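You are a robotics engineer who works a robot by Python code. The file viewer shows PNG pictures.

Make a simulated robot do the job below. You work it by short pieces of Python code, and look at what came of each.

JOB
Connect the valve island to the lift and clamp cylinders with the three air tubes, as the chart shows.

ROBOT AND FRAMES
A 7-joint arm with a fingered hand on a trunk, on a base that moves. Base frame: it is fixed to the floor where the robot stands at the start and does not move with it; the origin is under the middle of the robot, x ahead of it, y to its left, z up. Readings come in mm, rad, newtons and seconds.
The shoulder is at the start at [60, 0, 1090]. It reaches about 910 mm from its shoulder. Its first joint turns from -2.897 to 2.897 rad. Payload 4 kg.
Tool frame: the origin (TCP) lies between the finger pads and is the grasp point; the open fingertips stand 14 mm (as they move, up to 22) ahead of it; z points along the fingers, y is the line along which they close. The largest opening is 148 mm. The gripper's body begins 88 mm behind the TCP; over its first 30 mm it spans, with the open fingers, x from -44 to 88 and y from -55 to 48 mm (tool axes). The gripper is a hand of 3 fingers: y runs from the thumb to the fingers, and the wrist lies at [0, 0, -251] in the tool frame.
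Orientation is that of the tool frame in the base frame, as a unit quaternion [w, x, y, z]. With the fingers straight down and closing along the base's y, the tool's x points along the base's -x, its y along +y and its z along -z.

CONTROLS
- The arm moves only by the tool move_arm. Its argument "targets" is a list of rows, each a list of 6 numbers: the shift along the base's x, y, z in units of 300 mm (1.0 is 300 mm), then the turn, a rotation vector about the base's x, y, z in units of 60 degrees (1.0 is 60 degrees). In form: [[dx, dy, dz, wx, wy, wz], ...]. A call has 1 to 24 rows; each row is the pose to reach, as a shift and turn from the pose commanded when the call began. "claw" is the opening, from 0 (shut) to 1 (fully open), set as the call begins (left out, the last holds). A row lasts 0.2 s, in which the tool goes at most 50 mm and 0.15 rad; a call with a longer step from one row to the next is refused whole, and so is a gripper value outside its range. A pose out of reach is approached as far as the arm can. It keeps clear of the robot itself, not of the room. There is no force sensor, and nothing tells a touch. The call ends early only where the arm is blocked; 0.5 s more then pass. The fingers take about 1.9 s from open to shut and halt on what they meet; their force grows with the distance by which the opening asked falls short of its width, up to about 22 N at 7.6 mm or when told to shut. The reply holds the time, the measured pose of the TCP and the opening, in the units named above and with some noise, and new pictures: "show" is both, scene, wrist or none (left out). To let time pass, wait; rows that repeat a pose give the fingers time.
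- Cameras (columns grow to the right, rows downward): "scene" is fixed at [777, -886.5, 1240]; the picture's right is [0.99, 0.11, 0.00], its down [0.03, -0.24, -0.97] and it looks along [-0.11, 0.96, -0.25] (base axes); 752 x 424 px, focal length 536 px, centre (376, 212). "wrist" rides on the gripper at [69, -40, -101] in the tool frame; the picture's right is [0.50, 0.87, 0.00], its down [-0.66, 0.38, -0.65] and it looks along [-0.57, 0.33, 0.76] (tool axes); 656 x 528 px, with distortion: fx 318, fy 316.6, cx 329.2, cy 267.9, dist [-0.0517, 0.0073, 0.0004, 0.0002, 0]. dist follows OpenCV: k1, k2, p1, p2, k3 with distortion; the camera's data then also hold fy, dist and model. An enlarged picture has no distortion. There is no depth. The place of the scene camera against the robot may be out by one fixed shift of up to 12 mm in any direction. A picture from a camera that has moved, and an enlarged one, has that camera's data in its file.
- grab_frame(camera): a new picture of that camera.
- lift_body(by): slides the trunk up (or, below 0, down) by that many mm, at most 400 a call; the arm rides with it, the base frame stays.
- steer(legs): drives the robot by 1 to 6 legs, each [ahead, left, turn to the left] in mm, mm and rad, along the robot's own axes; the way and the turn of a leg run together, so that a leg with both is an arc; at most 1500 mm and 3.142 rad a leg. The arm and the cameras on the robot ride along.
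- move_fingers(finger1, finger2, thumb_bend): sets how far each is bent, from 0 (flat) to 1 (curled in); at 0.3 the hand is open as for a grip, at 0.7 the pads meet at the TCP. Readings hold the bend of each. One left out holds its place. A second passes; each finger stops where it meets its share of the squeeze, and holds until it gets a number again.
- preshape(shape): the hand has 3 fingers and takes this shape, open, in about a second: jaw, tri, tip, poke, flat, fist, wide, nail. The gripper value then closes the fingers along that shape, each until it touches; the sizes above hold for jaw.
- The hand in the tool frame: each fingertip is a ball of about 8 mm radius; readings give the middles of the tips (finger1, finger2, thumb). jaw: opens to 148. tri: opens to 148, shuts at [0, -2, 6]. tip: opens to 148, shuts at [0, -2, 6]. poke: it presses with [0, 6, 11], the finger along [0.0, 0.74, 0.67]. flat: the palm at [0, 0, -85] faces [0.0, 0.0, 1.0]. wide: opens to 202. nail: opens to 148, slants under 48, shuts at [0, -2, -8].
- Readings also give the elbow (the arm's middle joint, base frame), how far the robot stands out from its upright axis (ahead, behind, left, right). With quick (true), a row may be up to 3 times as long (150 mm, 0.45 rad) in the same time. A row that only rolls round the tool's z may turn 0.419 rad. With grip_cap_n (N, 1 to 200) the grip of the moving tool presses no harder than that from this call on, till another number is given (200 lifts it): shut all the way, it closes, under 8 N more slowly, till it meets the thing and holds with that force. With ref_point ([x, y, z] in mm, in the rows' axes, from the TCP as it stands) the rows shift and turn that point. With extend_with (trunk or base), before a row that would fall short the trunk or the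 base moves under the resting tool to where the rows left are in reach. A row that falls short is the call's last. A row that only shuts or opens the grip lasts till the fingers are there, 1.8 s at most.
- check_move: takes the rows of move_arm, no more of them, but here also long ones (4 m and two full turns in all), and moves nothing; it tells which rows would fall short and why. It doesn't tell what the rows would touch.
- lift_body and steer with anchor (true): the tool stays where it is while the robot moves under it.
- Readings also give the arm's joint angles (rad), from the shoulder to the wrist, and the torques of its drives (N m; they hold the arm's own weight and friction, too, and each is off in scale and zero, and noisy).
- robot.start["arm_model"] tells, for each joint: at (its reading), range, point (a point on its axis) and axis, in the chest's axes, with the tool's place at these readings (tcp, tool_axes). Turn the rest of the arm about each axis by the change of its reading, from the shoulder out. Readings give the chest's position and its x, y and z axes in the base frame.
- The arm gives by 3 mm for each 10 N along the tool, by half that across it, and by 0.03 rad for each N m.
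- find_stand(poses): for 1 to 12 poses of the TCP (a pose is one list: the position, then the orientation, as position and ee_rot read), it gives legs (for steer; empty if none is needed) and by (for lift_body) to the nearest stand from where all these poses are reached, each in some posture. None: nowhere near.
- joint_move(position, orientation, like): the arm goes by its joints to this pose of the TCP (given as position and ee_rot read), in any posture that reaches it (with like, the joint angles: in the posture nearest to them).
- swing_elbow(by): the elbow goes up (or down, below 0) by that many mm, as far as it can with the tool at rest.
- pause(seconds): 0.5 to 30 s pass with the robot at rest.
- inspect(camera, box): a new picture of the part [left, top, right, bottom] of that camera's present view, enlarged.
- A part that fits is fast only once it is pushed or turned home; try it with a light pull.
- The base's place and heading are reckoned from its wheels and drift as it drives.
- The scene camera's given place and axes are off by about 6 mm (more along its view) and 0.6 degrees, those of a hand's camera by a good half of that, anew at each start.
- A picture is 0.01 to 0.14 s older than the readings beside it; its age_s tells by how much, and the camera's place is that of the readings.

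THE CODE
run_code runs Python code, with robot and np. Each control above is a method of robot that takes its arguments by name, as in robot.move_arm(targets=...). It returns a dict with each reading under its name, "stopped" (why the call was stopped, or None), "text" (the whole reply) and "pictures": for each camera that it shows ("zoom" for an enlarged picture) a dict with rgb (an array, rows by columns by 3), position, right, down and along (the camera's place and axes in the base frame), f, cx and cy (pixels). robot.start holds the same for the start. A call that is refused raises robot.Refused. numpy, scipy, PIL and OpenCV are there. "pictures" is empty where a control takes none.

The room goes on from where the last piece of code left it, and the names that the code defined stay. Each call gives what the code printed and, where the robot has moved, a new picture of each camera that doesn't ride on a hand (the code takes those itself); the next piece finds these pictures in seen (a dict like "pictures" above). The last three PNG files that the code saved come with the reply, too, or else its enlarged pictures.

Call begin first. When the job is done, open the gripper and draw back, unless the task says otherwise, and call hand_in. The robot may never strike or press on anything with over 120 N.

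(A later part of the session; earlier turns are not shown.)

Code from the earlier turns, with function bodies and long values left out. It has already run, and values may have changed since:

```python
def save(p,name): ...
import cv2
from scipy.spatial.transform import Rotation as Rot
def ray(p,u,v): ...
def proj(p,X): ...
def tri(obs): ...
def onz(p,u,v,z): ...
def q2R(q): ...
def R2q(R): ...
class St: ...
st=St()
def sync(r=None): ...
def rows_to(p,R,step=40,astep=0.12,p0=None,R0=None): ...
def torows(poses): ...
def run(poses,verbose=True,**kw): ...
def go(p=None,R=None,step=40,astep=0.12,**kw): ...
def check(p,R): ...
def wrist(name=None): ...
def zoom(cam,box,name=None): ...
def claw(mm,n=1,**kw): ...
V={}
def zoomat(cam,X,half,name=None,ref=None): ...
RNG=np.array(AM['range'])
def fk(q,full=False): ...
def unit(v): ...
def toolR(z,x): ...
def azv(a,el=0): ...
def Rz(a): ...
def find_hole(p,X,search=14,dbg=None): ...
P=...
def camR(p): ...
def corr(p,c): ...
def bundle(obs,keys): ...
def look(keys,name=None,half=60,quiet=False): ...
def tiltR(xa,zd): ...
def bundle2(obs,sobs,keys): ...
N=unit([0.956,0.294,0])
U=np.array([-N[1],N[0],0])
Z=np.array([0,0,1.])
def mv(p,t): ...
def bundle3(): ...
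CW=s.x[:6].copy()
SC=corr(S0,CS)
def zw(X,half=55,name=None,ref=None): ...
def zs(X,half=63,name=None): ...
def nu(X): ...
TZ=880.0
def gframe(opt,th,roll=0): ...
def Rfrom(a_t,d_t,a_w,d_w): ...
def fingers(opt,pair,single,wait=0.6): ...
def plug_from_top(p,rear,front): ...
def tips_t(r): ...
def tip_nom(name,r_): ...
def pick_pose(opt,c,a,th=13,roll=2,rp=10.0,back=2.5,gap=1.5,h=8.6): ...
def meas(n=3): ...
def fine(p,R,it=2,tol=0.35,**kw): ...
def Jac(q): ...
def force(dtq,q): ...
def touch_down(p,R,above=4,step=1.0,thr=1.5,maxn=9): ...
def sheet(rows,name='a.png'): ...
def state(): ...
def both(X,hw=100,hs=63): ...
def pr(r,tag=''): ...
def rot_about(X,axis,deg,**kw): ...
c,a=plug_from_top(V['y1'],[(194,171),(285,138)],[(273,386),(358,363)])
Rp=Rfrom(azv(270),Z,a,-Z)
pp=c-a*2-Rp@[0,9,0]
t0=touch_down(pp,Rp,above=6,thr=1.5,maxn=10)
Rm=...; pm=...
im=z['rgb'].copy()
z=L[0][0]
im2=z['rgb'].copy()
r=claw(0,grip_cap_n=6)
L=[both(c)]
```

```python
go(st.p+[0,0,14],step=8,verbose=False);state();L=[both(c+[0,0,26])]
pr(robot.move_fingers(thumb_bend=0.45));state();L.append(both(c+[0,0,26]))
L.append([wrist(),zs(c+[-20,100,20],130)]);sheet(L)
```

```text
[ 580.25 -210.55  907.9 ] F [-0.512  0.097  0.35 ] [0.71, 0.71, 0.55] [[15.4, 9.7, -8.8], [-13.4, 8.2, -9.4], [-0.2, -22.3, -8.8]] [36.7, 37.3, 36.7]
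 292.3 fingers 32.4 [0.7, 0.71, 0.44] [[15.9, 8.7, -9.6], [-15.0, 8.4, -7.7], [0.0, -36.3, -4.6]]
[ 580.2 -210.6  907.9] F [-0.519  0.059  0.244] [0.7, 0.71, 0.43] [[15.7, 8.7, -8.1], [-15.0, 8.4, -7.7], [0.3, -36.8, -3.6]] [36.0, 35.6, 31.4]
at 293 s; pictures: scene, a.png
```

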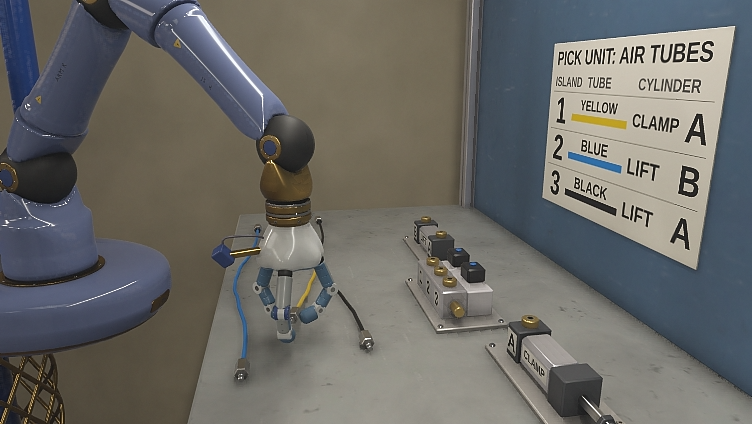

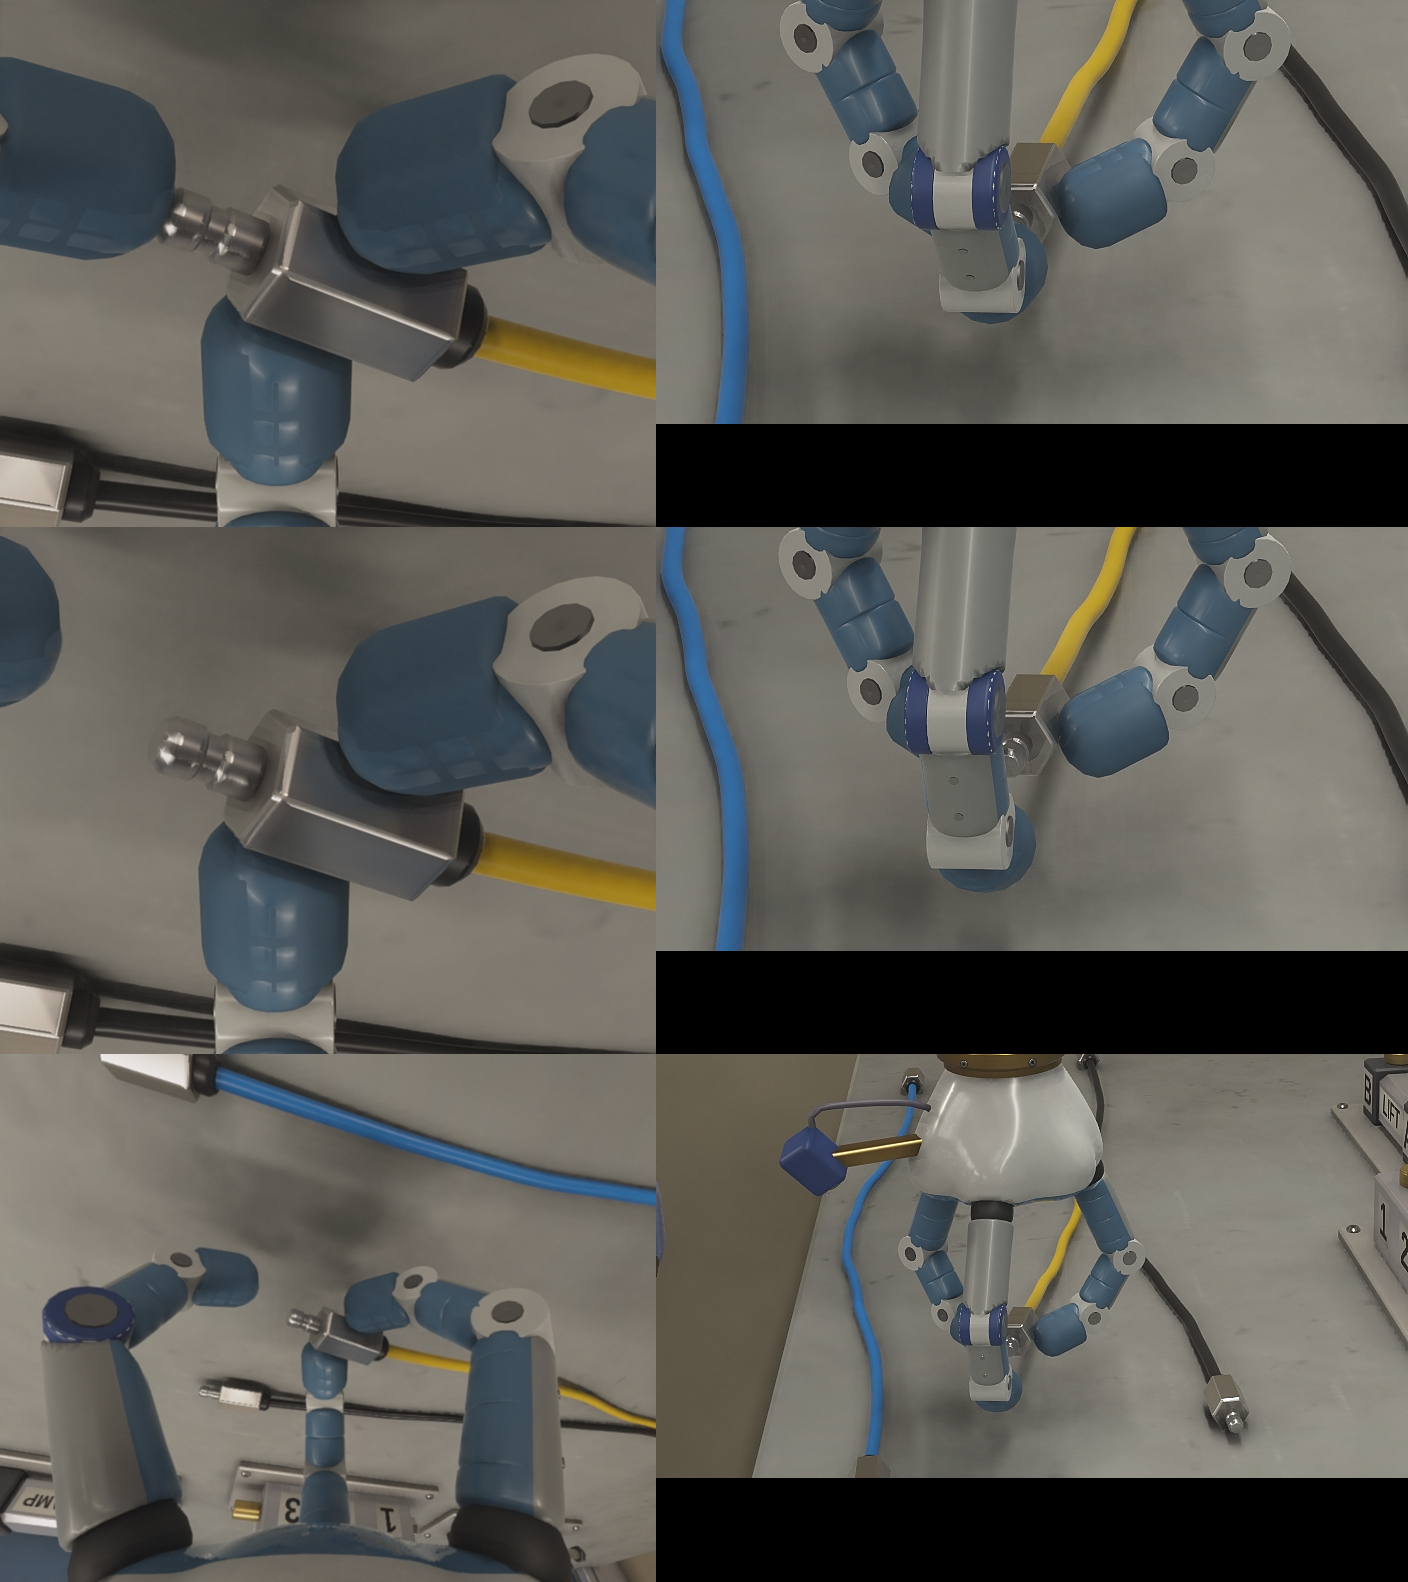

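```python
go(st.p-[0,0,22],step=8,verbose=False);state()
pr(claw(44))
go(st.p+[0,0,45],step=15,verbose=False)
go(st.p,Rfrom(azv(120),Z,a,-Z),verbose=False);robot.pause(seconds=0.5)
w=corr(wrist(),CW);V['y1']=zw(c,60,'a.png',w);V['ys']=zs(c,63,'b.png')
```

```text
[ 579.9  -212.1   887.25] F [ 0.079 -0.404 -0.472] [0.7, 0.71, 0.43] [[15.7, 8.7, -8.1], [-15.0, 8.4, -7.7], [0.3, -36.8, -3.6]] [15.3, 15.0, 10.8]
 296.8 nail 45.5 [0.63, 0.63, 0.43] [[25.5, 15.4, -8.0], [-24.8, 13.7, -7.4], [-0.6, -36.0, -4.9]]
at 304 s; pictures: scene, a.png, b.png
```

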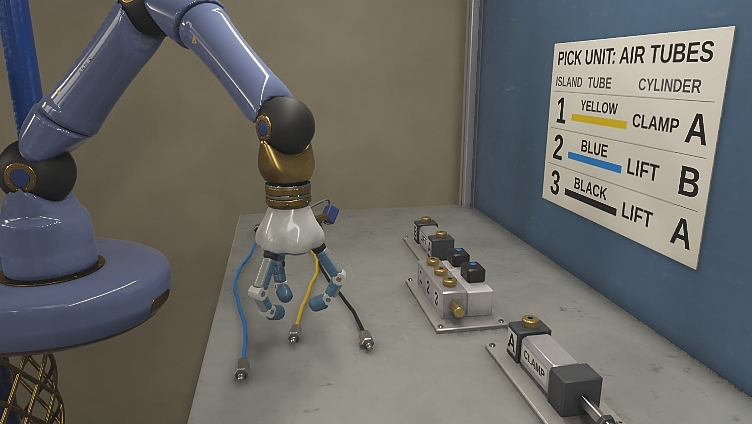

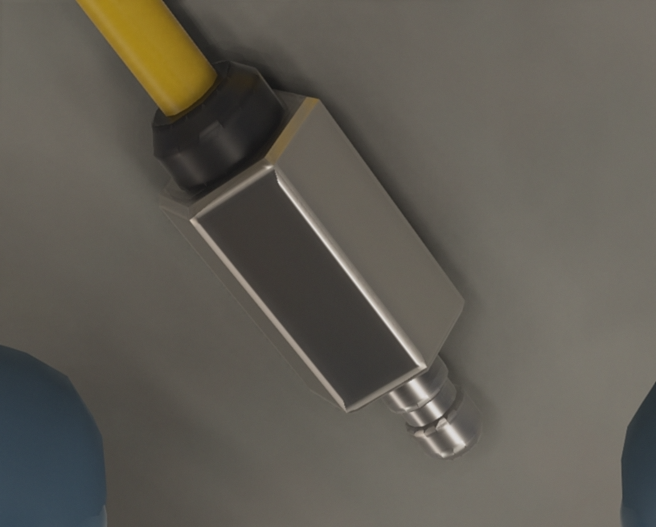

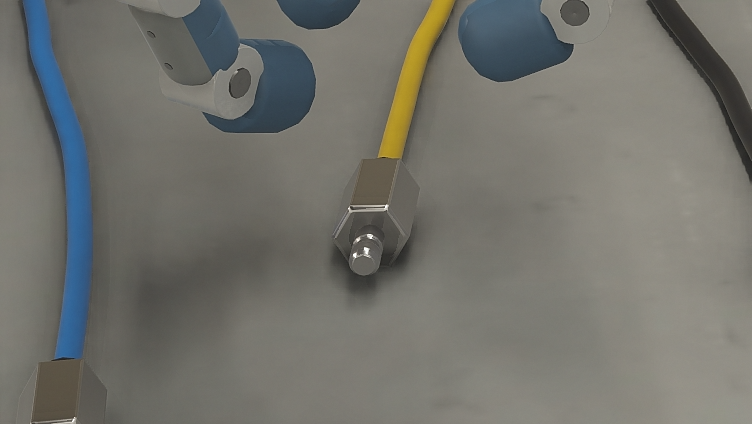

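```python
c,a=plug_from_top(V['y1'],[(190,221),(271,163)],[(346,412),(427,368)])
plug_from_top(V['ys'],[(362,160),(399,159)],[(348,208),(387,208)])
robot.preshape(shape='nail');pr(claw(44))
def nail_pose(opt,c,a,b=6,off=12):
    a_t,s_t,d_t=gframe(opt,0,0);R=Rfrom(a_t,d_t,a,-Z)
    p=c-a*b+R@s_t*off;p[2]=TZ-0.3
    return p,R
pp,Rp=nail_pose('F',c,a)
go(pp+[0,0,30],Rp,verbose=False)
t0=touch_down(pp,Rp,above=4,thr=1.2,maxn=7)
L=[both(c)]
r=claw(0,grip_cap_n=6);pr(r);state();state();L.append(both(c))
go(st.p+[0,0,16],step=8,verbose=False);state();L.append(both(c+[0,0,12]));sheet(L)
```

```text
plug c [ 578.823 -202.425  888.   ] az -81.3 len 24.8 w 9.3 9.3
plug c [ 579.193 -204.447  888.   ] az -81.9 len 24.9 w 8.9 9.1
 307.5 nail 46.4 [0.63, 0.62, 0.51] [[25.2, 14.9, -9.0], [-26.7, 14.1, -9.2], [0.4, -30.9, -7.6]]
fine [ 565.95 -198.    883.05] err [-0.103  0.312 -0.65 ] rot err [0.    0.    0.186] q [-0.187, 0.653, -0.569, 1.841, 0.48, 0.789, 0.253]
touch [ 567.   -199.05  880.4 ] [ 0.947 -0.738  0.7  ] [ 0.302 -0.204  2.175] [8.2, 8.8, 8.0]
 318.3 nail 27.8 [0.68, 0.68, 0.57] [[17.8, 10.4, -8.1], [-18.7, 9.7, -8.0], [0.6, -20.8, -7.4]]
[ 566.95 -199.25  879.45] F [-0.083  0.092  0.277] [0.69, 0.71, 0.6] [[18.2, 10.9, -8.2], [-17.4, 10.0, -8.9], [-0.1, -13.8, -8.2]] [7.6, 8.4, 7.7]
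[ 567.   -199.6   878.95] F [ 0.28   0.168 -0.069] [0.69, 0.72, 0.6] [[17.8, 10.5, -8.3], [-14.6, 7.7, -11.0], [-0.6, -13.7, -8.8]] [7.2, 10.0, 7.8]
[ 567.75 -197.8   894.9 ] F [-0.514  0.185  0.527] [0.69, 0.72, 0.61] [[16.9, 11.9, -8.9], [-14.5, 7.2, -10.1], [-0.6, -13.7, -8.8]] [23.8, 25.0, 23.7]
at 322 s; pictures: scene, a.png
```

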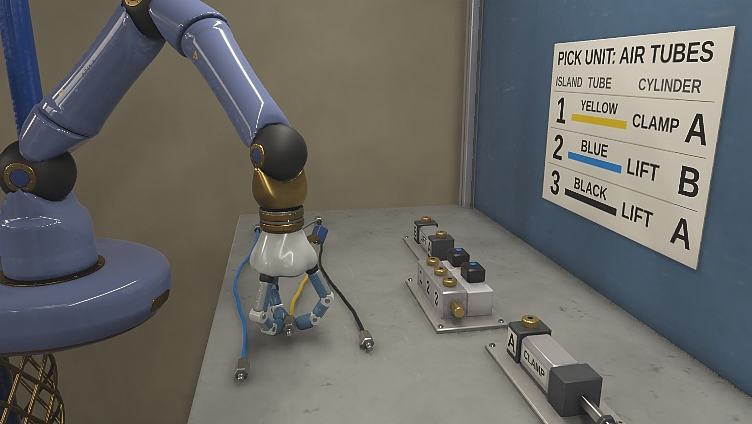

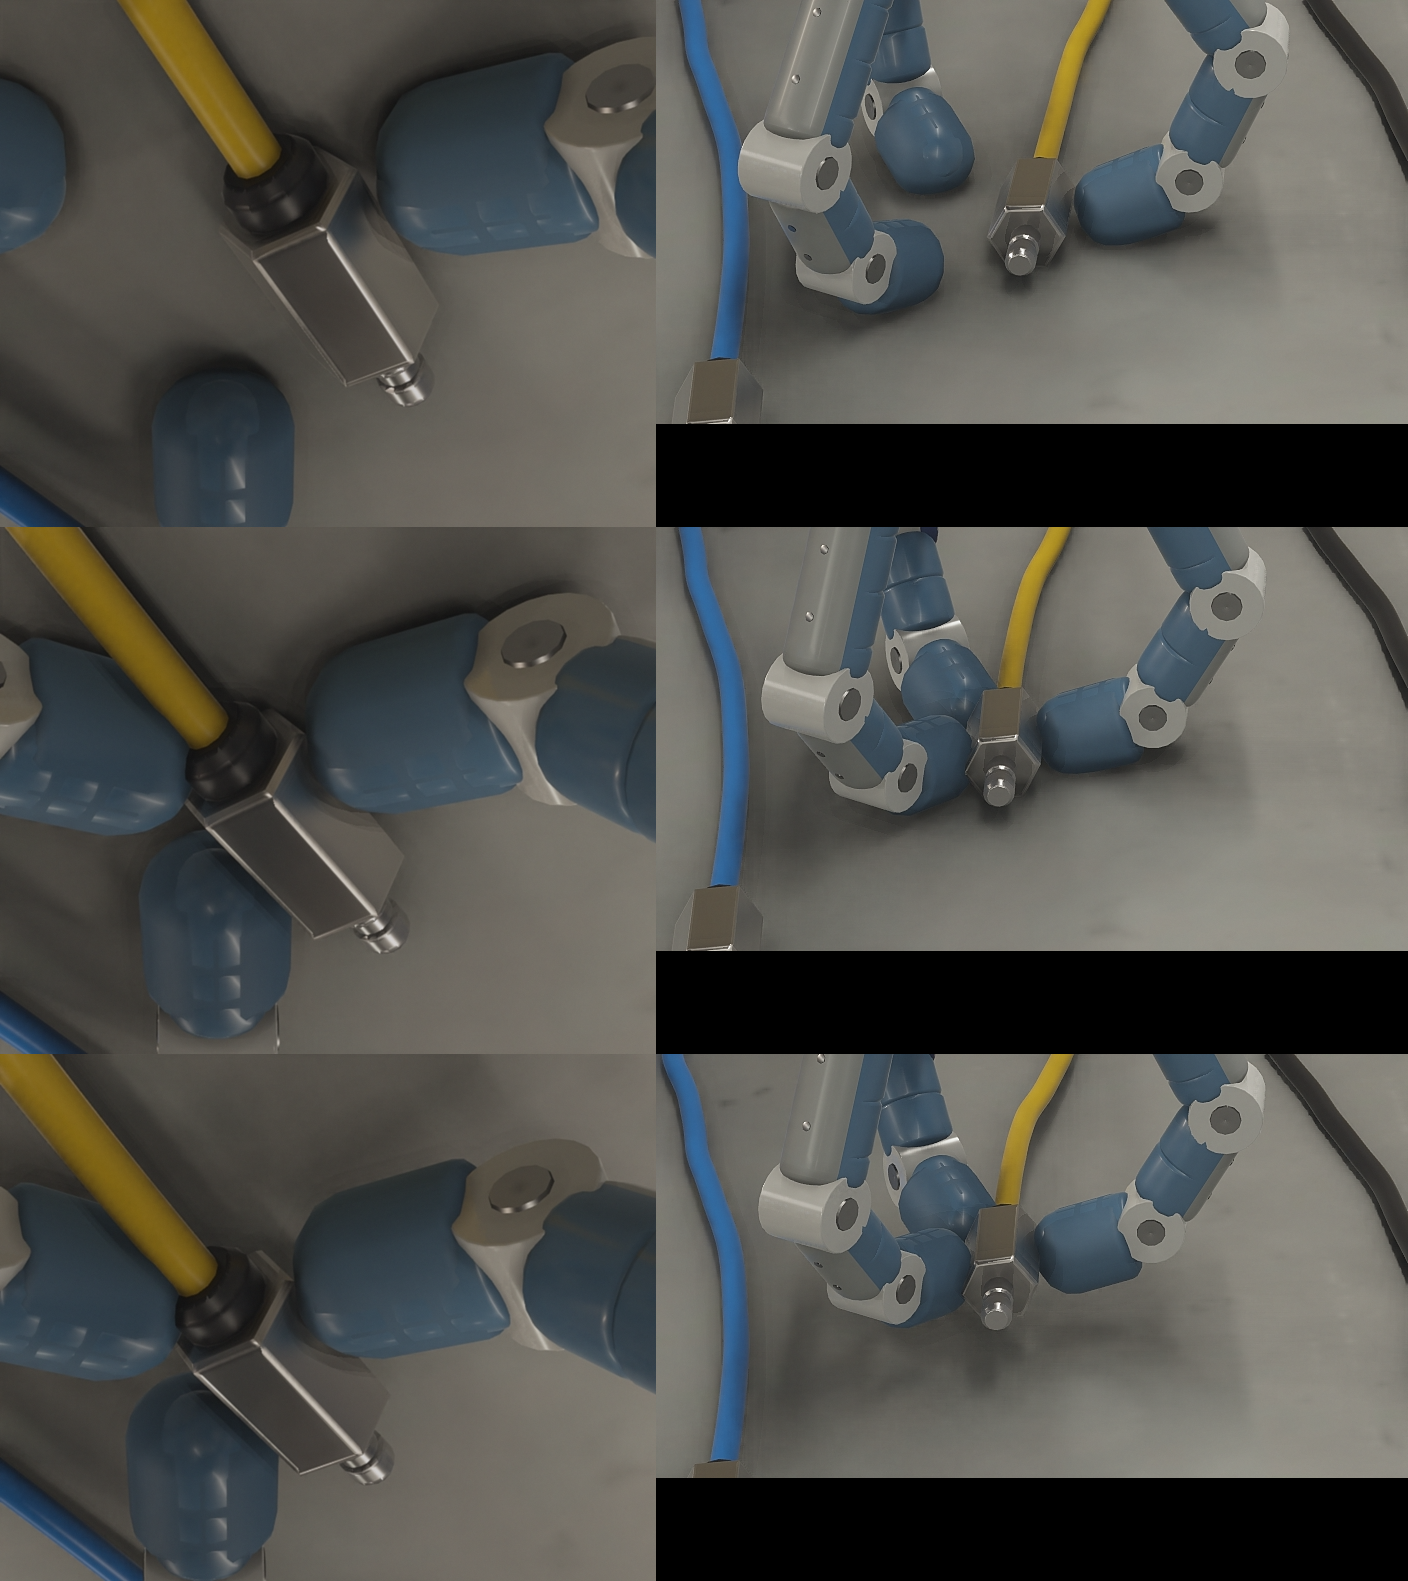

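```python
go(st.p-[0,0,14.5],step=8,verbose=False);state()
pr(claw(44))
go(st.p+[0,0,45],step=15,verbose=False)
robot.preshape(shape='nail');pr(claw(36,grip_cap_n=200));pr(robot.pause(seconds=0.7))
for kw in [dict(finger2=0.70),dict(finger2=0.73),dict(finger2=0.76),dict(thumb_bend=0.58),dict(thumb_bend=0.62),dict(thumb_bend=0.66),dict(finger1=0.62),dict(finger1=0.68),dict(finger1=0.72)]:
    robot.move_fingers(**kw);pr(robot.pause(seconds=0.5),str(kw))
```

```text
[ 567.  -197.4  880.9] F [-0.044 -0.115  0.287] [0.69, 0.72, 0.61] [[16.9, 11.9, -8.9], [-13.7, 6.5, -11.0], [-0.6, -13.7, -8.8]] [9.8, 11.9, 9.7]
 325.2 nail 46.7 [0.62, 0.62, 0.51] [[25.1, 14.5, -8.0], [-27.0, 15.5, -7.9], [0.3, -30.0, -8.3]]
 330.1 nail 35.2 [0.65, 0.65, 0.53] [[22.4, 12.5, -8.0], [-22.5, 12.7, -9.6], [0.5, -27.0, -8.4]]
 330.8 nail 35.6 [0.65, 0.65, 0.54] [[22.4, 12.5, -8.0], [-21.4, 12.4, -8.7], [-0.4, -25.5, -7.6]]
{'finger2': 0.7} 332.6 fingers 29.2 [0.65, 0.73, 0.53] [[22.4, 12.5, -8.0], [-2.9, 2.0, 1.8], [-0.4, -25.5, -7.6]]
{'finger2': 0.73} 334.0 fingers 29.2 [0.65, 0.73, 0.53] [[22.4, 12.5, -8.0], [-1.2, 1.1, 2.4], [-0.4, -25.5, -7.6]]
{'finger2': 0.76} 335.4 fingers 29.2 [0.65, 0.76, 0.53] [[22.4, 12.5, -8.0], [2.0, -0.6, -1.8], [-0.4, -25.5, -7.6]]
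{'thumb_bend': 0.58} 337.0 fingers 27.1 [0.65, 0.76, 0.58] [[22.4, 12.5, -8.0], [2.0, -0.6, -1.8], [-0.5, -22.4, -2.9]]
{'thumb_bend': 0.62} 338.4 fingers 20.5 [0.65, 0.76, 0.63] [[22.4, 12.5, -8.0], [2.0, -0.3, -2.5], [-0.1, -14.7, -1.4]]
{'thumb_bend': 0.66} 339.8 fingers 17.7 [0.65, 0.75, 0.66] [[22.4, 12.5, -8.0], [2.5, 1.7, -1.1], [-0.5, -9.9, -1.2]]
{'finger1': 0.62} 341.6 fingers 18.2 [0.62, 0.76, 0.66] [[20.4, 11.3, 6.0], [2.5, -0.8, -1.9], [0.5, -15.1, 5.5]]
{'finger1': 0.68} 342.9 fingers 10.0 [0.67, 0.76, 0.66] [[11.9, 6.6, 6.0], [1.0, -1.3, -1.6], [0.5, -15.1, 5.5]]
{'finger1': 0.72} 344.3 fingers 8.0 [0.69, 0.75, 0.66] [[9.0, 4.6, 6.0], [-0.3, -3.1, -2.2], [0.4, -15.7, 6.6]]
at 344 s; pictures: scene
```

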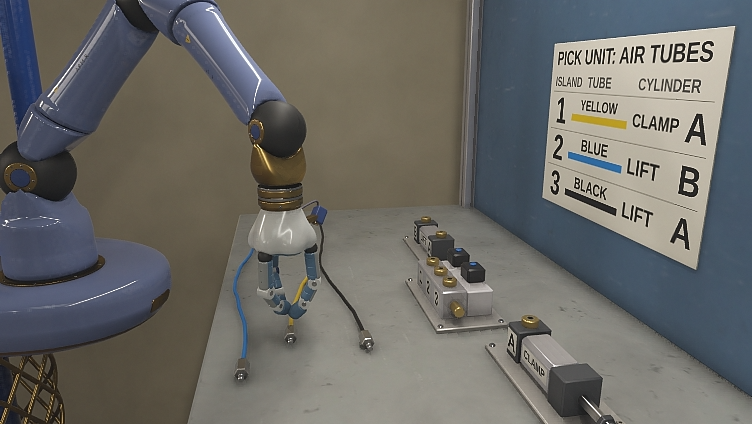

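```python
robot.preshape(shape='nail');pr(claw(8));pr(robot.pause(seconds=0.7))
for b in (0.52,0.48,0.50,0.53,0.56):
    robot.move_fingers(thumb_bend=b);pr(robot.pause(seconds=0.5),str(b))
pr(claw(0,grip_cap_n=6));pr(robot.pause(seconds=1))
def ik(p,R,q,iters=60):
    q=np.array(q,float);ch=np.array(st.r['chest position'])
    for i in range(iters):
        pp_,RR=fk(q);e=np.r_[p-ch-pp_,300*Rot.from_matrix(R@RR.T).as_rotvec()]
        J=Jac(q);J[3:]*=300
        Jp=J.T@np.linalg.inv(J@J.T+100*np.eye(6));mid=RNG.mean(1);hw=(RNG[:,1]-RNG[:,0])/2
        g=-((q-mid)/hw)**7*0.05
        q=np.clip(q+np.clip(Jp@e,-.2,.2)+(np.eye(7)-Jp@J)@g,RNG[:,0],RNG[:,1])
        if np.linalg.norm(e)<0.5 and i>1: break
    return q,np.linalg.norm(e)
def simpath(way,q=None):
    q=st.r['joint angles'] if q is None else q;p0,R0=st.p,st.R
    for p,R in way:
        worst=0
        for pp_,RR in rows_to(p,R,p0=p0,R0=R0): q,e=ik(pp_,RR,q);worst=max(worst,e)
        print(np.array(p).round(),q.round(2),'err %.1f'%worst,'elbow',(fk(q,True)[2][3]+st.r['chest position']).round());p0,R0=np.array(p,float),R
    return q
def NU(n,u,z): return N*n+U*u+Z*z
def insR(az,th=0): return toolR(azv(17.1+az,-th),Z)
Kf=np.array([475,395,880.])
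way=[([560,0,1050],tiltR(150,-Z)),(Kf+[0,0,100],tiltR(278,-Z)),(Kf,tiltR(278,-Z)),(Kf+[0,0,150],tiltR(278,-Z)),(NU(600,0,1080),insR(-80,45)),(NU(650,-300,1080),insR(-60,10)),(NU(650,-600,1050),insR(-60,0)),(P['3']+[0,0,80],insR(-42)),(P['3']+[0,0,22],insR(-42)),(P['1']+[0,0,22],insR(-42))]
simpath(way)
print(robot.check_move(targets=torows([(np.array(p,float),R) for p,R in way[:3]]))['text'])
```

```text
348.8 nail 7.4 [0.73, 0.73, 0.61] [[9.5, 4.8, -7.9], [-9.9, 4.7, -7.7], [-0.3, -12.3, -7.7]]
 349.5 nail 8.0 [0.73, 0.73, 0.61] [[9.8, 6.1, -7.7], [-9.4, 5.9, -7.2], [-0.3, -12.3, -7.7]]
0.52 351.2 fingers 23.5 [0.73, 0.73, 0.43] [[9.8, 6.1, -7.7], [-9.4, 5.9, -7.2], [0.3, -32.0, -1.9]]
0.48 352.5 fingers 29.2 [0.73, 0.73, 0.42] [[9.8, 6.1, -7.7], [-9.4, 5.9, -7.2], [-0.1, -37.0, -2.0]]
0.5 353.9 fingers 25.3 [0.73, 0.73, 0.43] [[9.8, 6.1, -7.7], [-9.4, 5.9, -7.2], [0.1, -32.6, -2.8]]
0.53 355.3 fingers 21.2 [0.73, 0.73, 0.54] [[9.8, 6.1, -7.7], [-9.4, 5.9, -7.2], [0.4, -27.9, -3.3]]
0.56 356.7 fingers 16.2 [0.73, 0.73, 0.57] [[9.8, 6.1, -7.7], [-9.4, 5.9, -7.2], [0.8, -23.0, -2.8]]
 357.8 nail 0.3 [0.75, 0.75, 0.63] [[5.7, 3.0, -6.9], [-6.0, 2.8, -7.5], [0.5, -7.8, -6.8]]
 358.8 nail 0.3 [0.75, 0.75, 0.63] [[5.7, 3.0, -6.9], [-6.0, 2.8, -7.5], [0.5, -7.8, -6.8]]
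[ 560    0 1050] [-0.36  0.3  -0.21  1.7   0.07  1.15 -0.91] err 0.0 elbow [ 253.  -43. 1401.]
[475. 395. 980.] [-0.77  0.85  0.34  1.04 -0.27  1.29 -2.2 ] err 0.0 elbow [ 315.  117. 1286.]
[475. 395. 880.] [-0.77  0.97  0.33  1.14 -0.31  1.08 -2.17] err 0.0 elbow [ 330.  130. 1253.]
[ 475.  395. 1030.] [-0.77  0.83  0.37  0.93 -0.28  1.43 -2.21] err 0.0 elbow [ 310.  114. 1292.]
[ 573.  176. 1080.] [-0.75  0.68  0.17  1.23 -0.81  1.63 -2.59] err 0.0 elbow [ 297.   84. 1329.]
[ 709.  -96. 1080.] [-0.52  0.56 -0.18  1.94 -1.79  1.08 -2.19] err 0.0 elbow [ 310.   13. 1357.]
[ 798. -382. 1050.] [-0.03  0.9  -0.41  1.62 -2.47  0.86 -1.69] err 0.0 elbow [ 410.  -90. 1272.]
[ 797. -106. 1024.] [-0.41  0.84 -0.29  1.84 -2.4   1.07 -1.72] err 0.0 elbow [ 380.   17. 1288.]
[ 797. -106.  966.] [-0.41  0.99 -0.28  1.79 -2.39  1.13 -1.64] err 0.0 elbow [ 405.   26. 1245.]
[770. -18. 966.] [-0.57  0.98 -0.23  1.8  -2.19  1.19 -1.76] err 0.0 elbow [ 381.   70. 1248.]
would fall short: row 2, 3 (row 2: joint 7 at its end (1 is at the shoulder); short by 29.0 mm and 0.297 rad; another posture of the arm reaches the last pose; with extend_with the robot looks for a place from which the rows are in reach)
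fingertips at the last pose, as now bent (base frame): [[472.0, 388.0, 888.0], [471.0, 400.0, 888.0], [482.0, 396.0, 889.0]]
at 359 s; pictures: scene
```

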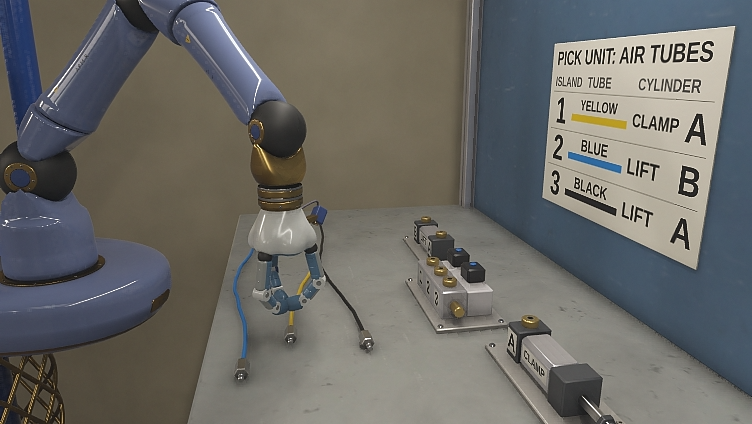

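```python
go([560,-150,1040],tiltR(90,-Z),verbose=False)
go([540,100,1050],tiltR(190,-Z),verbose=False)
go([465,385,945],tiltR(278,-Z))
pr(claw(8,grip_cap_n=200));pr(robot.move_fingers(thumb_bend=0.51));robot.pause(seconds=0.5)
Kf=onz(SC,319.5,219.5,889);print(Kf)
w=corr(wrist('a.png'),CW);V['y1']=zw(Kf,60,'b.png',w);V['ys']=zs(Kf,63,'c.png')
```

```text
t 367.4 pos [464.7, 383.5, 945.7] err [-0.3 -1.5  0.7] ea 0.007 open 0.3 q [-0.777, 0.833, 0.311, 1.175, -0.25, 1.171, -2.201]
 368.3 nail 7.0 [0.73, 0.73, 0.61] [[9.6, 5.9, -7.4], [-9.8, 5.4, -7.8], [0.1, -11.7, -8.4]]
 369.2 fingers 25.0 [0.73, 0.73, 0.42] [[9.6, 5.9, -7.4], [-9.8, 5.4, -7.8], [0.2, -32.3, -1.1]]
[479.846 397.999 889.   ]
at 370 s; pictures: scene, a.png, b.png, c.png
```

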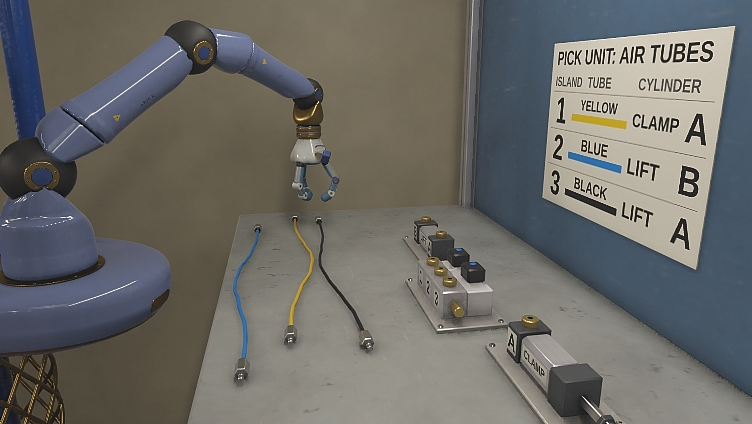

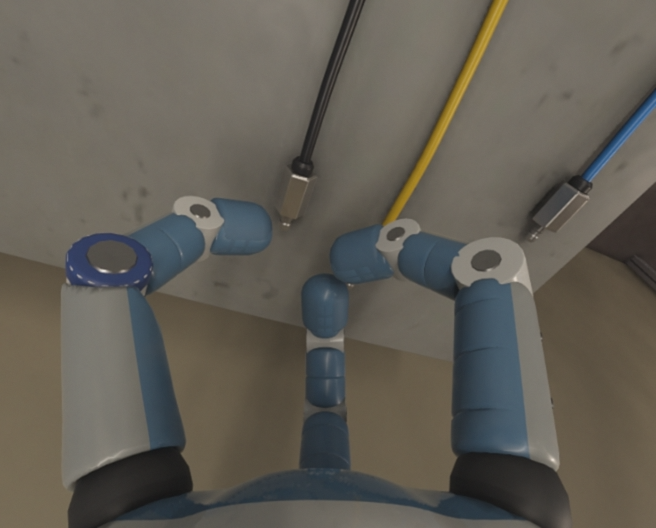

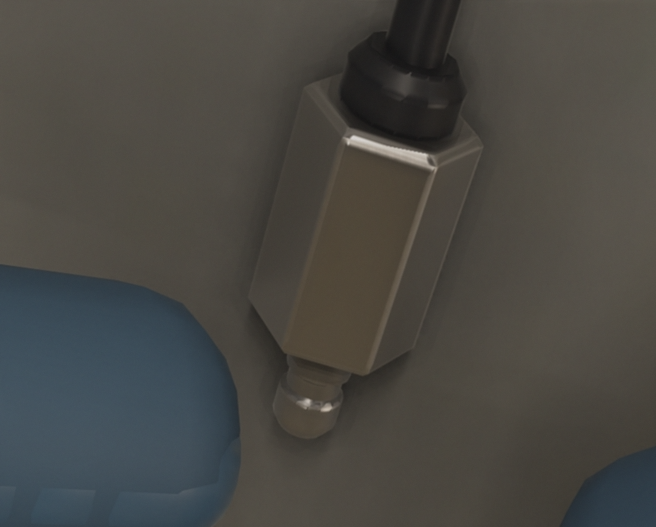

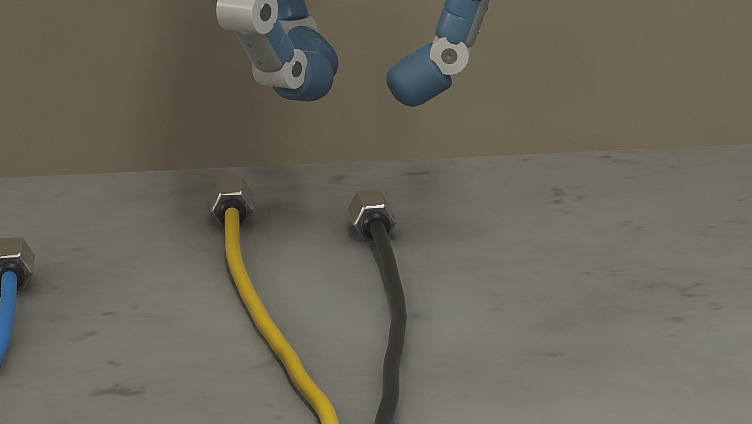

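```python
c,a=plug_from_top(V['y1'],[(345,139),(437,165)],[(286,354),(368,376)])
def T_pose(c,a,b=8,th=0,roll=-10.5,gap=1.0,rp=11.0):
    a_t,s_t,d_t=gframe('T',th,roll);R=Rfrom(a_t,d_t,a,-Z)
    mid=R@np.array([0,rp/2,-7.7]);sw=R@s_t
    p=c-a*b+sw*(15.4+gap)-mid
    up=R@np.array([rp*.866,rp/2,-7.7]);p[2]=TZ+7.8-up[2]
    return p,R
pp,Rp=T_pose(c,a)
go(pp+[0,0,30],Rp,verbose=False)
t0=touch_down(pp,Rp,above=4,thr=1.2,maxn=7)
L=[both(c)];sheet(L)
```

```text
plug c [479.221 392.307 888.   ] az 109.2 len 24.8 w 9.0 8.7
fine [472.7 381.1 885.9] err [-0.103 -0.495  0.669] rot err [-0.163  0.106  0.117] q [-0.826, 0.808, 0.237, 1.433, -0.389, 0.806, -2.248]
touch [472.  379.8 880.6] [-0.803 -1.795 -0.631] [-0.286 -0.28   2.596] [7.6, 7.3, 10.0]
at 381 s; pictures: scene, a.png
```

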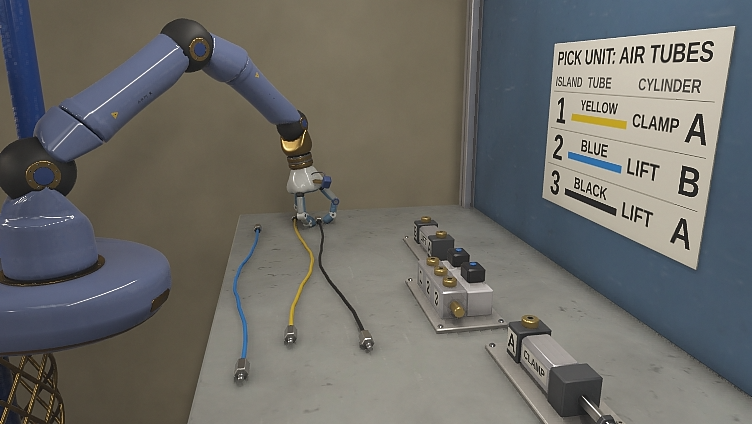

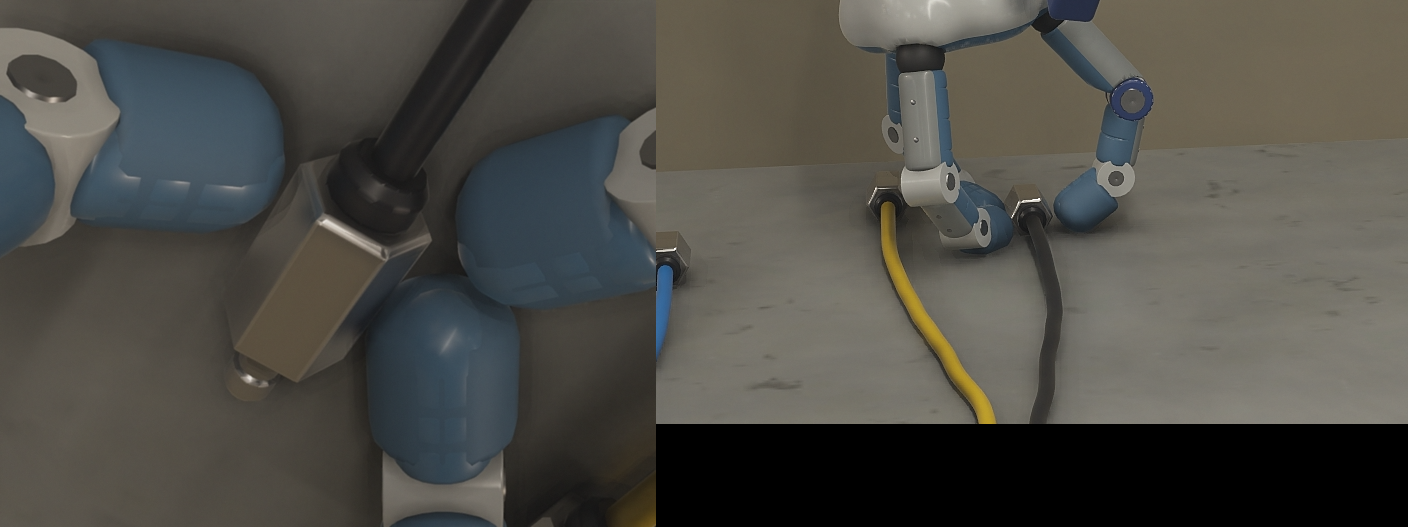

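```python
go(st.p+[0,0,2],verbose=False)
go(st.p+a*2.2,verbose=False)
piv=st.p+st.R@np.array([0,5.5,-7.7]);sw=Rp@gframe('T',0,-10.5)[1]
rot_about(piv,np.cross(-sw,Z),-2.5)
go(st.p-[0,0,1.5],verbose=False);pm,Rm=state();print('b',(c-pm-Rm@[0,0,-7.7])@a)
r=claw(0,grip_cap_n=6);pr(r);state();state();L=[both(c)]
go(st.p+[0,0,16],step=8,verbose=False);state();L.append(both(c+[0,0,12]));sheet(L)
```

```text
[470.6 382.5 881.4] F [0.307 0.154 0.121] [0.73, 0.73, 0.52] [[10.2, 5.9, -8.0], [-9.8, 5.4, -7.8], [-0.4, -30.3, -4.0]] [8.5, 8.4, 9.7]
b 6.423598226479086
 385.8 nail 23.8 [0.75, 0.75, 0.5] [[8.0, 0.7, -8.3], [-5.9, 2.2, -8.4], [-0.2, -28.9, -8.0]]
[470.65 382.5  881.3 ] F [ 0.217  0.045 -0.023] [0.75, 0.75, 0.5] [[8.0, 0.7, -8.3], [-6.5, 1.6, -7.7], [-0.7, -28.7, -7.1]] [9.4, 8.7, 12.4]
[470.6 382.5 881.3] F [ 0.127 -0.027 -0.077] [0.75, 0.75, 0.5] [[8.0, 0.7, -8.3], [-6.5, 1.6, -7.7], [-0.7, -28.7, -7.1]] [9.4, 8.7, 12.5]
[470.7 383.  896.5] F [ 0.043 -0.114 -0.184] [0.75, 0.75, 0.5] [[6.6, -0.5, -7.7], [-6.5, 1.6, -7.7], [-0.5, -28.6, -8.2]] [24.2, 23.9, 28.7]
at 392 s; pictures: scene, a.png
```

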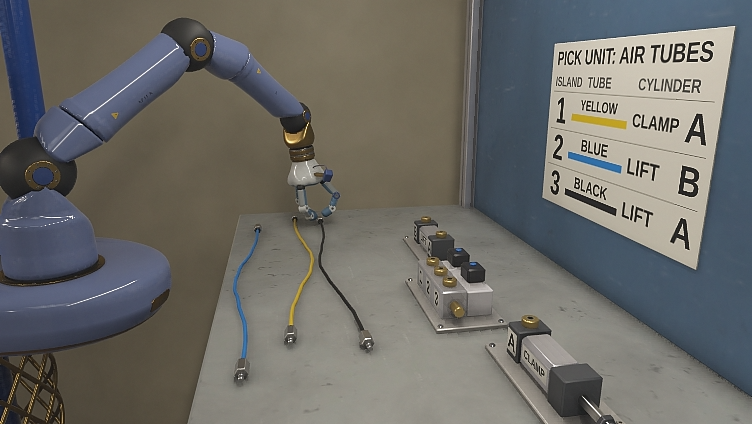

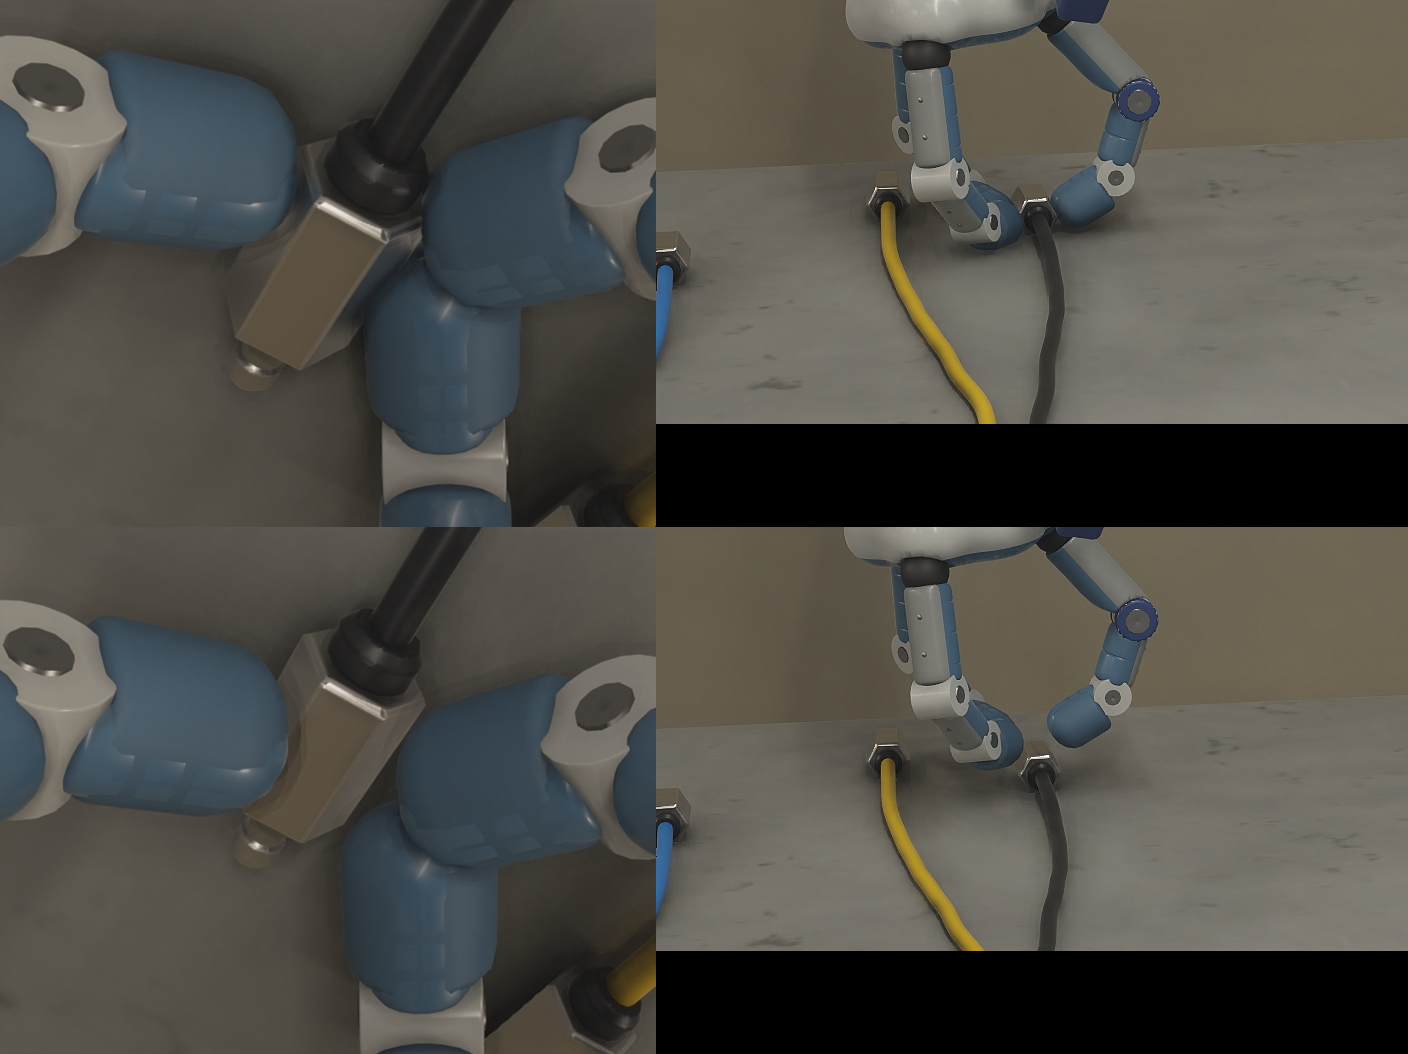

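```python
go(st.p+[0,0,15],verbose=False)
robot.preshape(shape='nail');pr(claw(8,grip_cap_n=200));pr(robot.move_fingers(thumb_bend=0.47));pr(robot.pause(seconds=0.5))
w=corr(wrist(),CW);V['y1']=zw(c,60,'a.png',w)
def draw_plug(p,c,a,up=Z,col=(0,255,0)):
    im=p['rgb'].copy();up=unit(up-a*(up@a));sd=np.cross(a,up)
    H=[[c+a*e+9.2*(np.cos(t)*sd+np.sin(t)*up) for t in np.radians(np.arange(0,361,60))] for e in(-12.4,12.4)]
    L_=[H[0],H[1]]+[[H[0][i],H[1][i]] for i in range(6)]+[[c+a*12.4,c+a*26.4]]
    for l in L_: cv2.polylines(im,[proj(p,l).round().astype(np.int32)],False,col,1,cv2.LINE_AA)
    return im
sheet([[draw_plug(V['y1'],c,a)]])
```

```text
399.5 nail 7.8 [0.73, 0.73, 0.61] [[10.1, 6.3, -7.5], [-10.1, 6.2, -8.7], [-0.4, -11.3, -7.6]]
 400.4 fingers 31.6 [0.73, 0.73, 0.41] [[10.1, 6.3, -7.5], [-10.1, 6.2, -8.7], [-0.2, -39.2, -1.5]]
 400.9 fingers 30.3 [0.73, 0.73, 0.41] [[10.1, 6.3, -7.5], [-10.1, 6.2, -8.7], [0.2, -37.7, -0.6]]
at 401 s; pictures: scene, a.png
```

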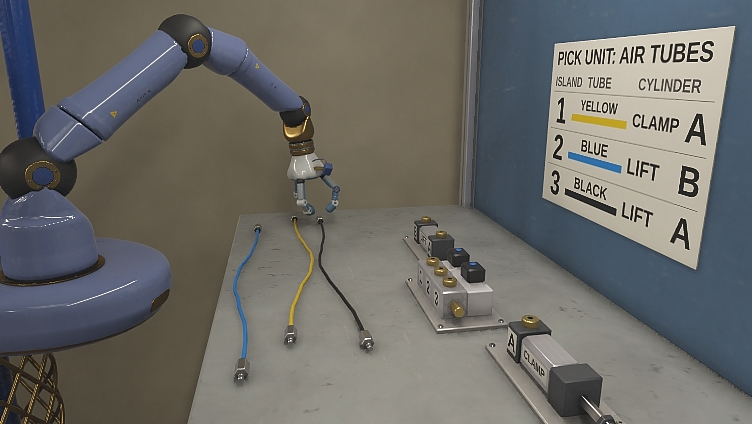

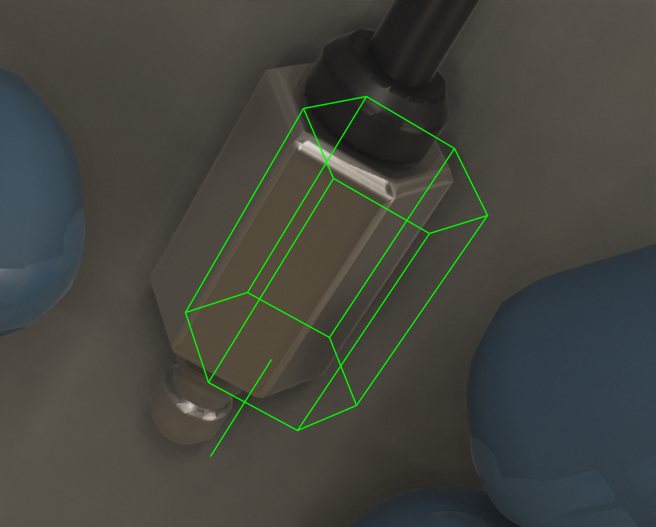

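```python
c,a=plug_from_top(V['y1'],[(293,146),(394,200)],[(173,351),(260,399)])
for cap in (2,6):
    t=robot.pause(seconds=0.5)['time_s']
    r=go(st.p+[0,0,1],verbose=False,claw=8/148,grip_cap_n=cap);print(r['time_s']-t);pr(r)
    for i in range(3): pr(robot.pause(seconds=0.5))
    pr(robot.move_fingers(thumb_bend=0.47));pr(robot.pause(seconds=0.5))
```

```text
plug c [483.527 392.617 888.   ] az 108.8 len 24.4 w 9.3 8.9
0.7000000000000455
 402.1 nail 16.8 [0.73, 0.73, 0.56] [[10.1, 6.3, -7.5], [-10.1, 6.2, -8.7], [-0.1, -21.6, -8.6]]
 402.8 nail 9.1 [0.73, 0.73, 0.61] [[9.6, 5.0, -8.4], [-9.8, 6.1, -8.8], [-0.6, -12.5, -8.1]]
 403.3 nail 8.9 [0.73, 0.73, 0.61] [[10.4, 5.8, -8.2], [-11.3, 5.8, -8.2], [0.1, -11.6, -8.0]]
 403.8 nail 8.9 [0.73, 0.73, 0.61] [[10.4, 5.8, -8.2], [-11.3, 5.8, -8.2], [0.1, -11.6, -8.0]]
 405.0 fingers 11.7 [0.73, 0.73, 0.59] [[10.4, 5.8, -8.2], [-11.3, 5.8, -8.2], [-0.5, -20.0, -5.8]]
 405.5 fingers 14.1 [0.73, 0.73, 0.57] [[10.4, 5.8, -8.2], [-11.3, 5.8, -8.2], [0.1, -21.1, -4.8]]
0.6999999999999886
 406.7 nail 9.6 [0.73, 0.73, 0.6] [[8.7, 4.7, -9.3], [-9.1, 5.8, -8.4], [0.6, -12.5, -7.6]]
 407.2 nail 9.0 [0.73, 0.73, 0.61] [[10.0, 6.1, -7.0], [-10.1, 5.6, -10.0], [-0.1, -12.0, -8.2]]
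 407.7 nail 9.0 [0.73, 0.73, 0.61] [[10.0, 6.1, -7.0], [-10.1, 5.6, -10.0], [-0.1, -12.0, -8.2]]
 408.2 nail 9.0 [0.73, 0.73, 0.61] [[10.0, 6.1, -7.0], [-10.1, 5.6, -10.0], [-0.1, -12.0, -8.2]]
 409.5 fingers 20.5 [0.73, 0.73, 0.54] [[10.0, 6.1, -7.0], [-10.1, 5.6, -10.0], [0.1, -26.7, -3.6]]
 410.0 fingers 26.4 [0.73, 0.73, 0.5] [[10.0, 6.1, -7.0], [-10.1, 5.6, -10.0], [0.2, -33.5, -4.9]]
at 410 s; pictures: scene
```

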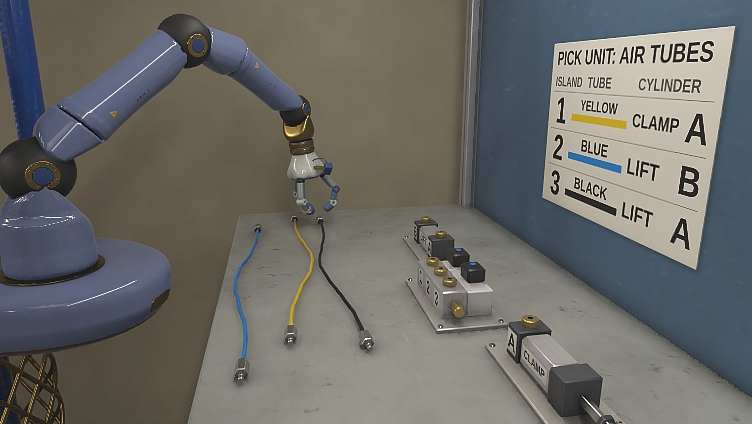

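```python
pr(robot.pause(seconds=1))
pp,Rp=T_pose(c,a,b=7,roll=-7,gap=0.5)
go(pp+[0,0,25],Rp,verbose=False)
t0=touch_down(pp,Rp,above=4,thr=1.2,maxn=7)
def along_b(): 
    pm,Rm=meas(2);return (c-pm-Rm@[0,0,-7.7])@a
print('b',along_b())
r=claw(8,grip_cap_n=2);pr(r);state()
piv=st.p+st.R@np.array([0,5.5,-7.7]);sw=Rp@gframe('T',0,-7)[1]
rot_about(piv,np.cross(-sw,Z),-6.5,astep=0.04);state();L=[both(c)]
r=claw(8,grip_cap_n=8);pr(r);state();L.append(both(c))
go(st.p+[0,0,16],step=8,verbose=False);state();L.append(both(c+[0,0,12]));sheet(L)
```

```text
411.0 fingers 29.4 [0.73, 0.73, 0.44] [[10.0, 6.1, -7.0], [-10.1, 5.6, -10.0], [0.2, -36.9, -3.7]]
fine [475.1 383.  884.2] err [-1.68   0.067 -0.628] rot err [ 0.156 -0.045  0.175] q [-0.792, 0.852, 0.276, 1.351, -0.361, 0.887, -2.288]
touch [475.7 383.2 879.3] [-1.08   0.267 -1.528] [-0.73  -0.104  3.427] [8.1, 8.6, 8.5]
b 6.423537042064992
 425.0 nail 17.7 [0.73, 0.73, 0.55] [[10.0, 6.4, -9.7], [-10.1, 5.6, -10.0], [-0.8, -24.2, -7.3]]
[476.2 383.2 879.2] F [0.401 0.282 2.691] [0.74, 0.73, 0.55] [[8.3, 5.6, -8.5], [-10.1, 5.6, -10.0], [0.0, -23.0, -7.4]] [6.9, 8.4, 9.5]
[475.5 382.5 879.4] F [1.262 1.017 2.396] [0.74, 0.73, 0.55] [[8.3, 5.6, -8.5], [-10.5, 7.0, -9.0], [-0.6, -23.2, -7.5]] [7.9, 8.3, 7.2]
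 428.6 nail 15.5 [0.75, 0.75, 0.55] [[5.9, 5.5, -10.9], [-6.7, 5.8, -10.3], [-0.8, -21.8, -10.1]]
[475.7 382.8 879.8] F [1.482 0.272 1.552] [0.75, 0.75, 0.56] [[5.7, 5.0, -9.1], [-6.0, 5.9, -8.9], [-0.2, -21.3, -7.8]] [8.9, 8.6, 7.8]
[473.9 383.2 894.2] F [ 0.515  0.223 -1.56 ] [0.75, 0.74, 0.56] [[6.0, 5.0, -8.8], [-6.3, 6.1, -7.7], [0.2, -21.5, -7.5]] [23.0, 21.8, 21.9]
at 431 s; pictures: scene, a.png
```

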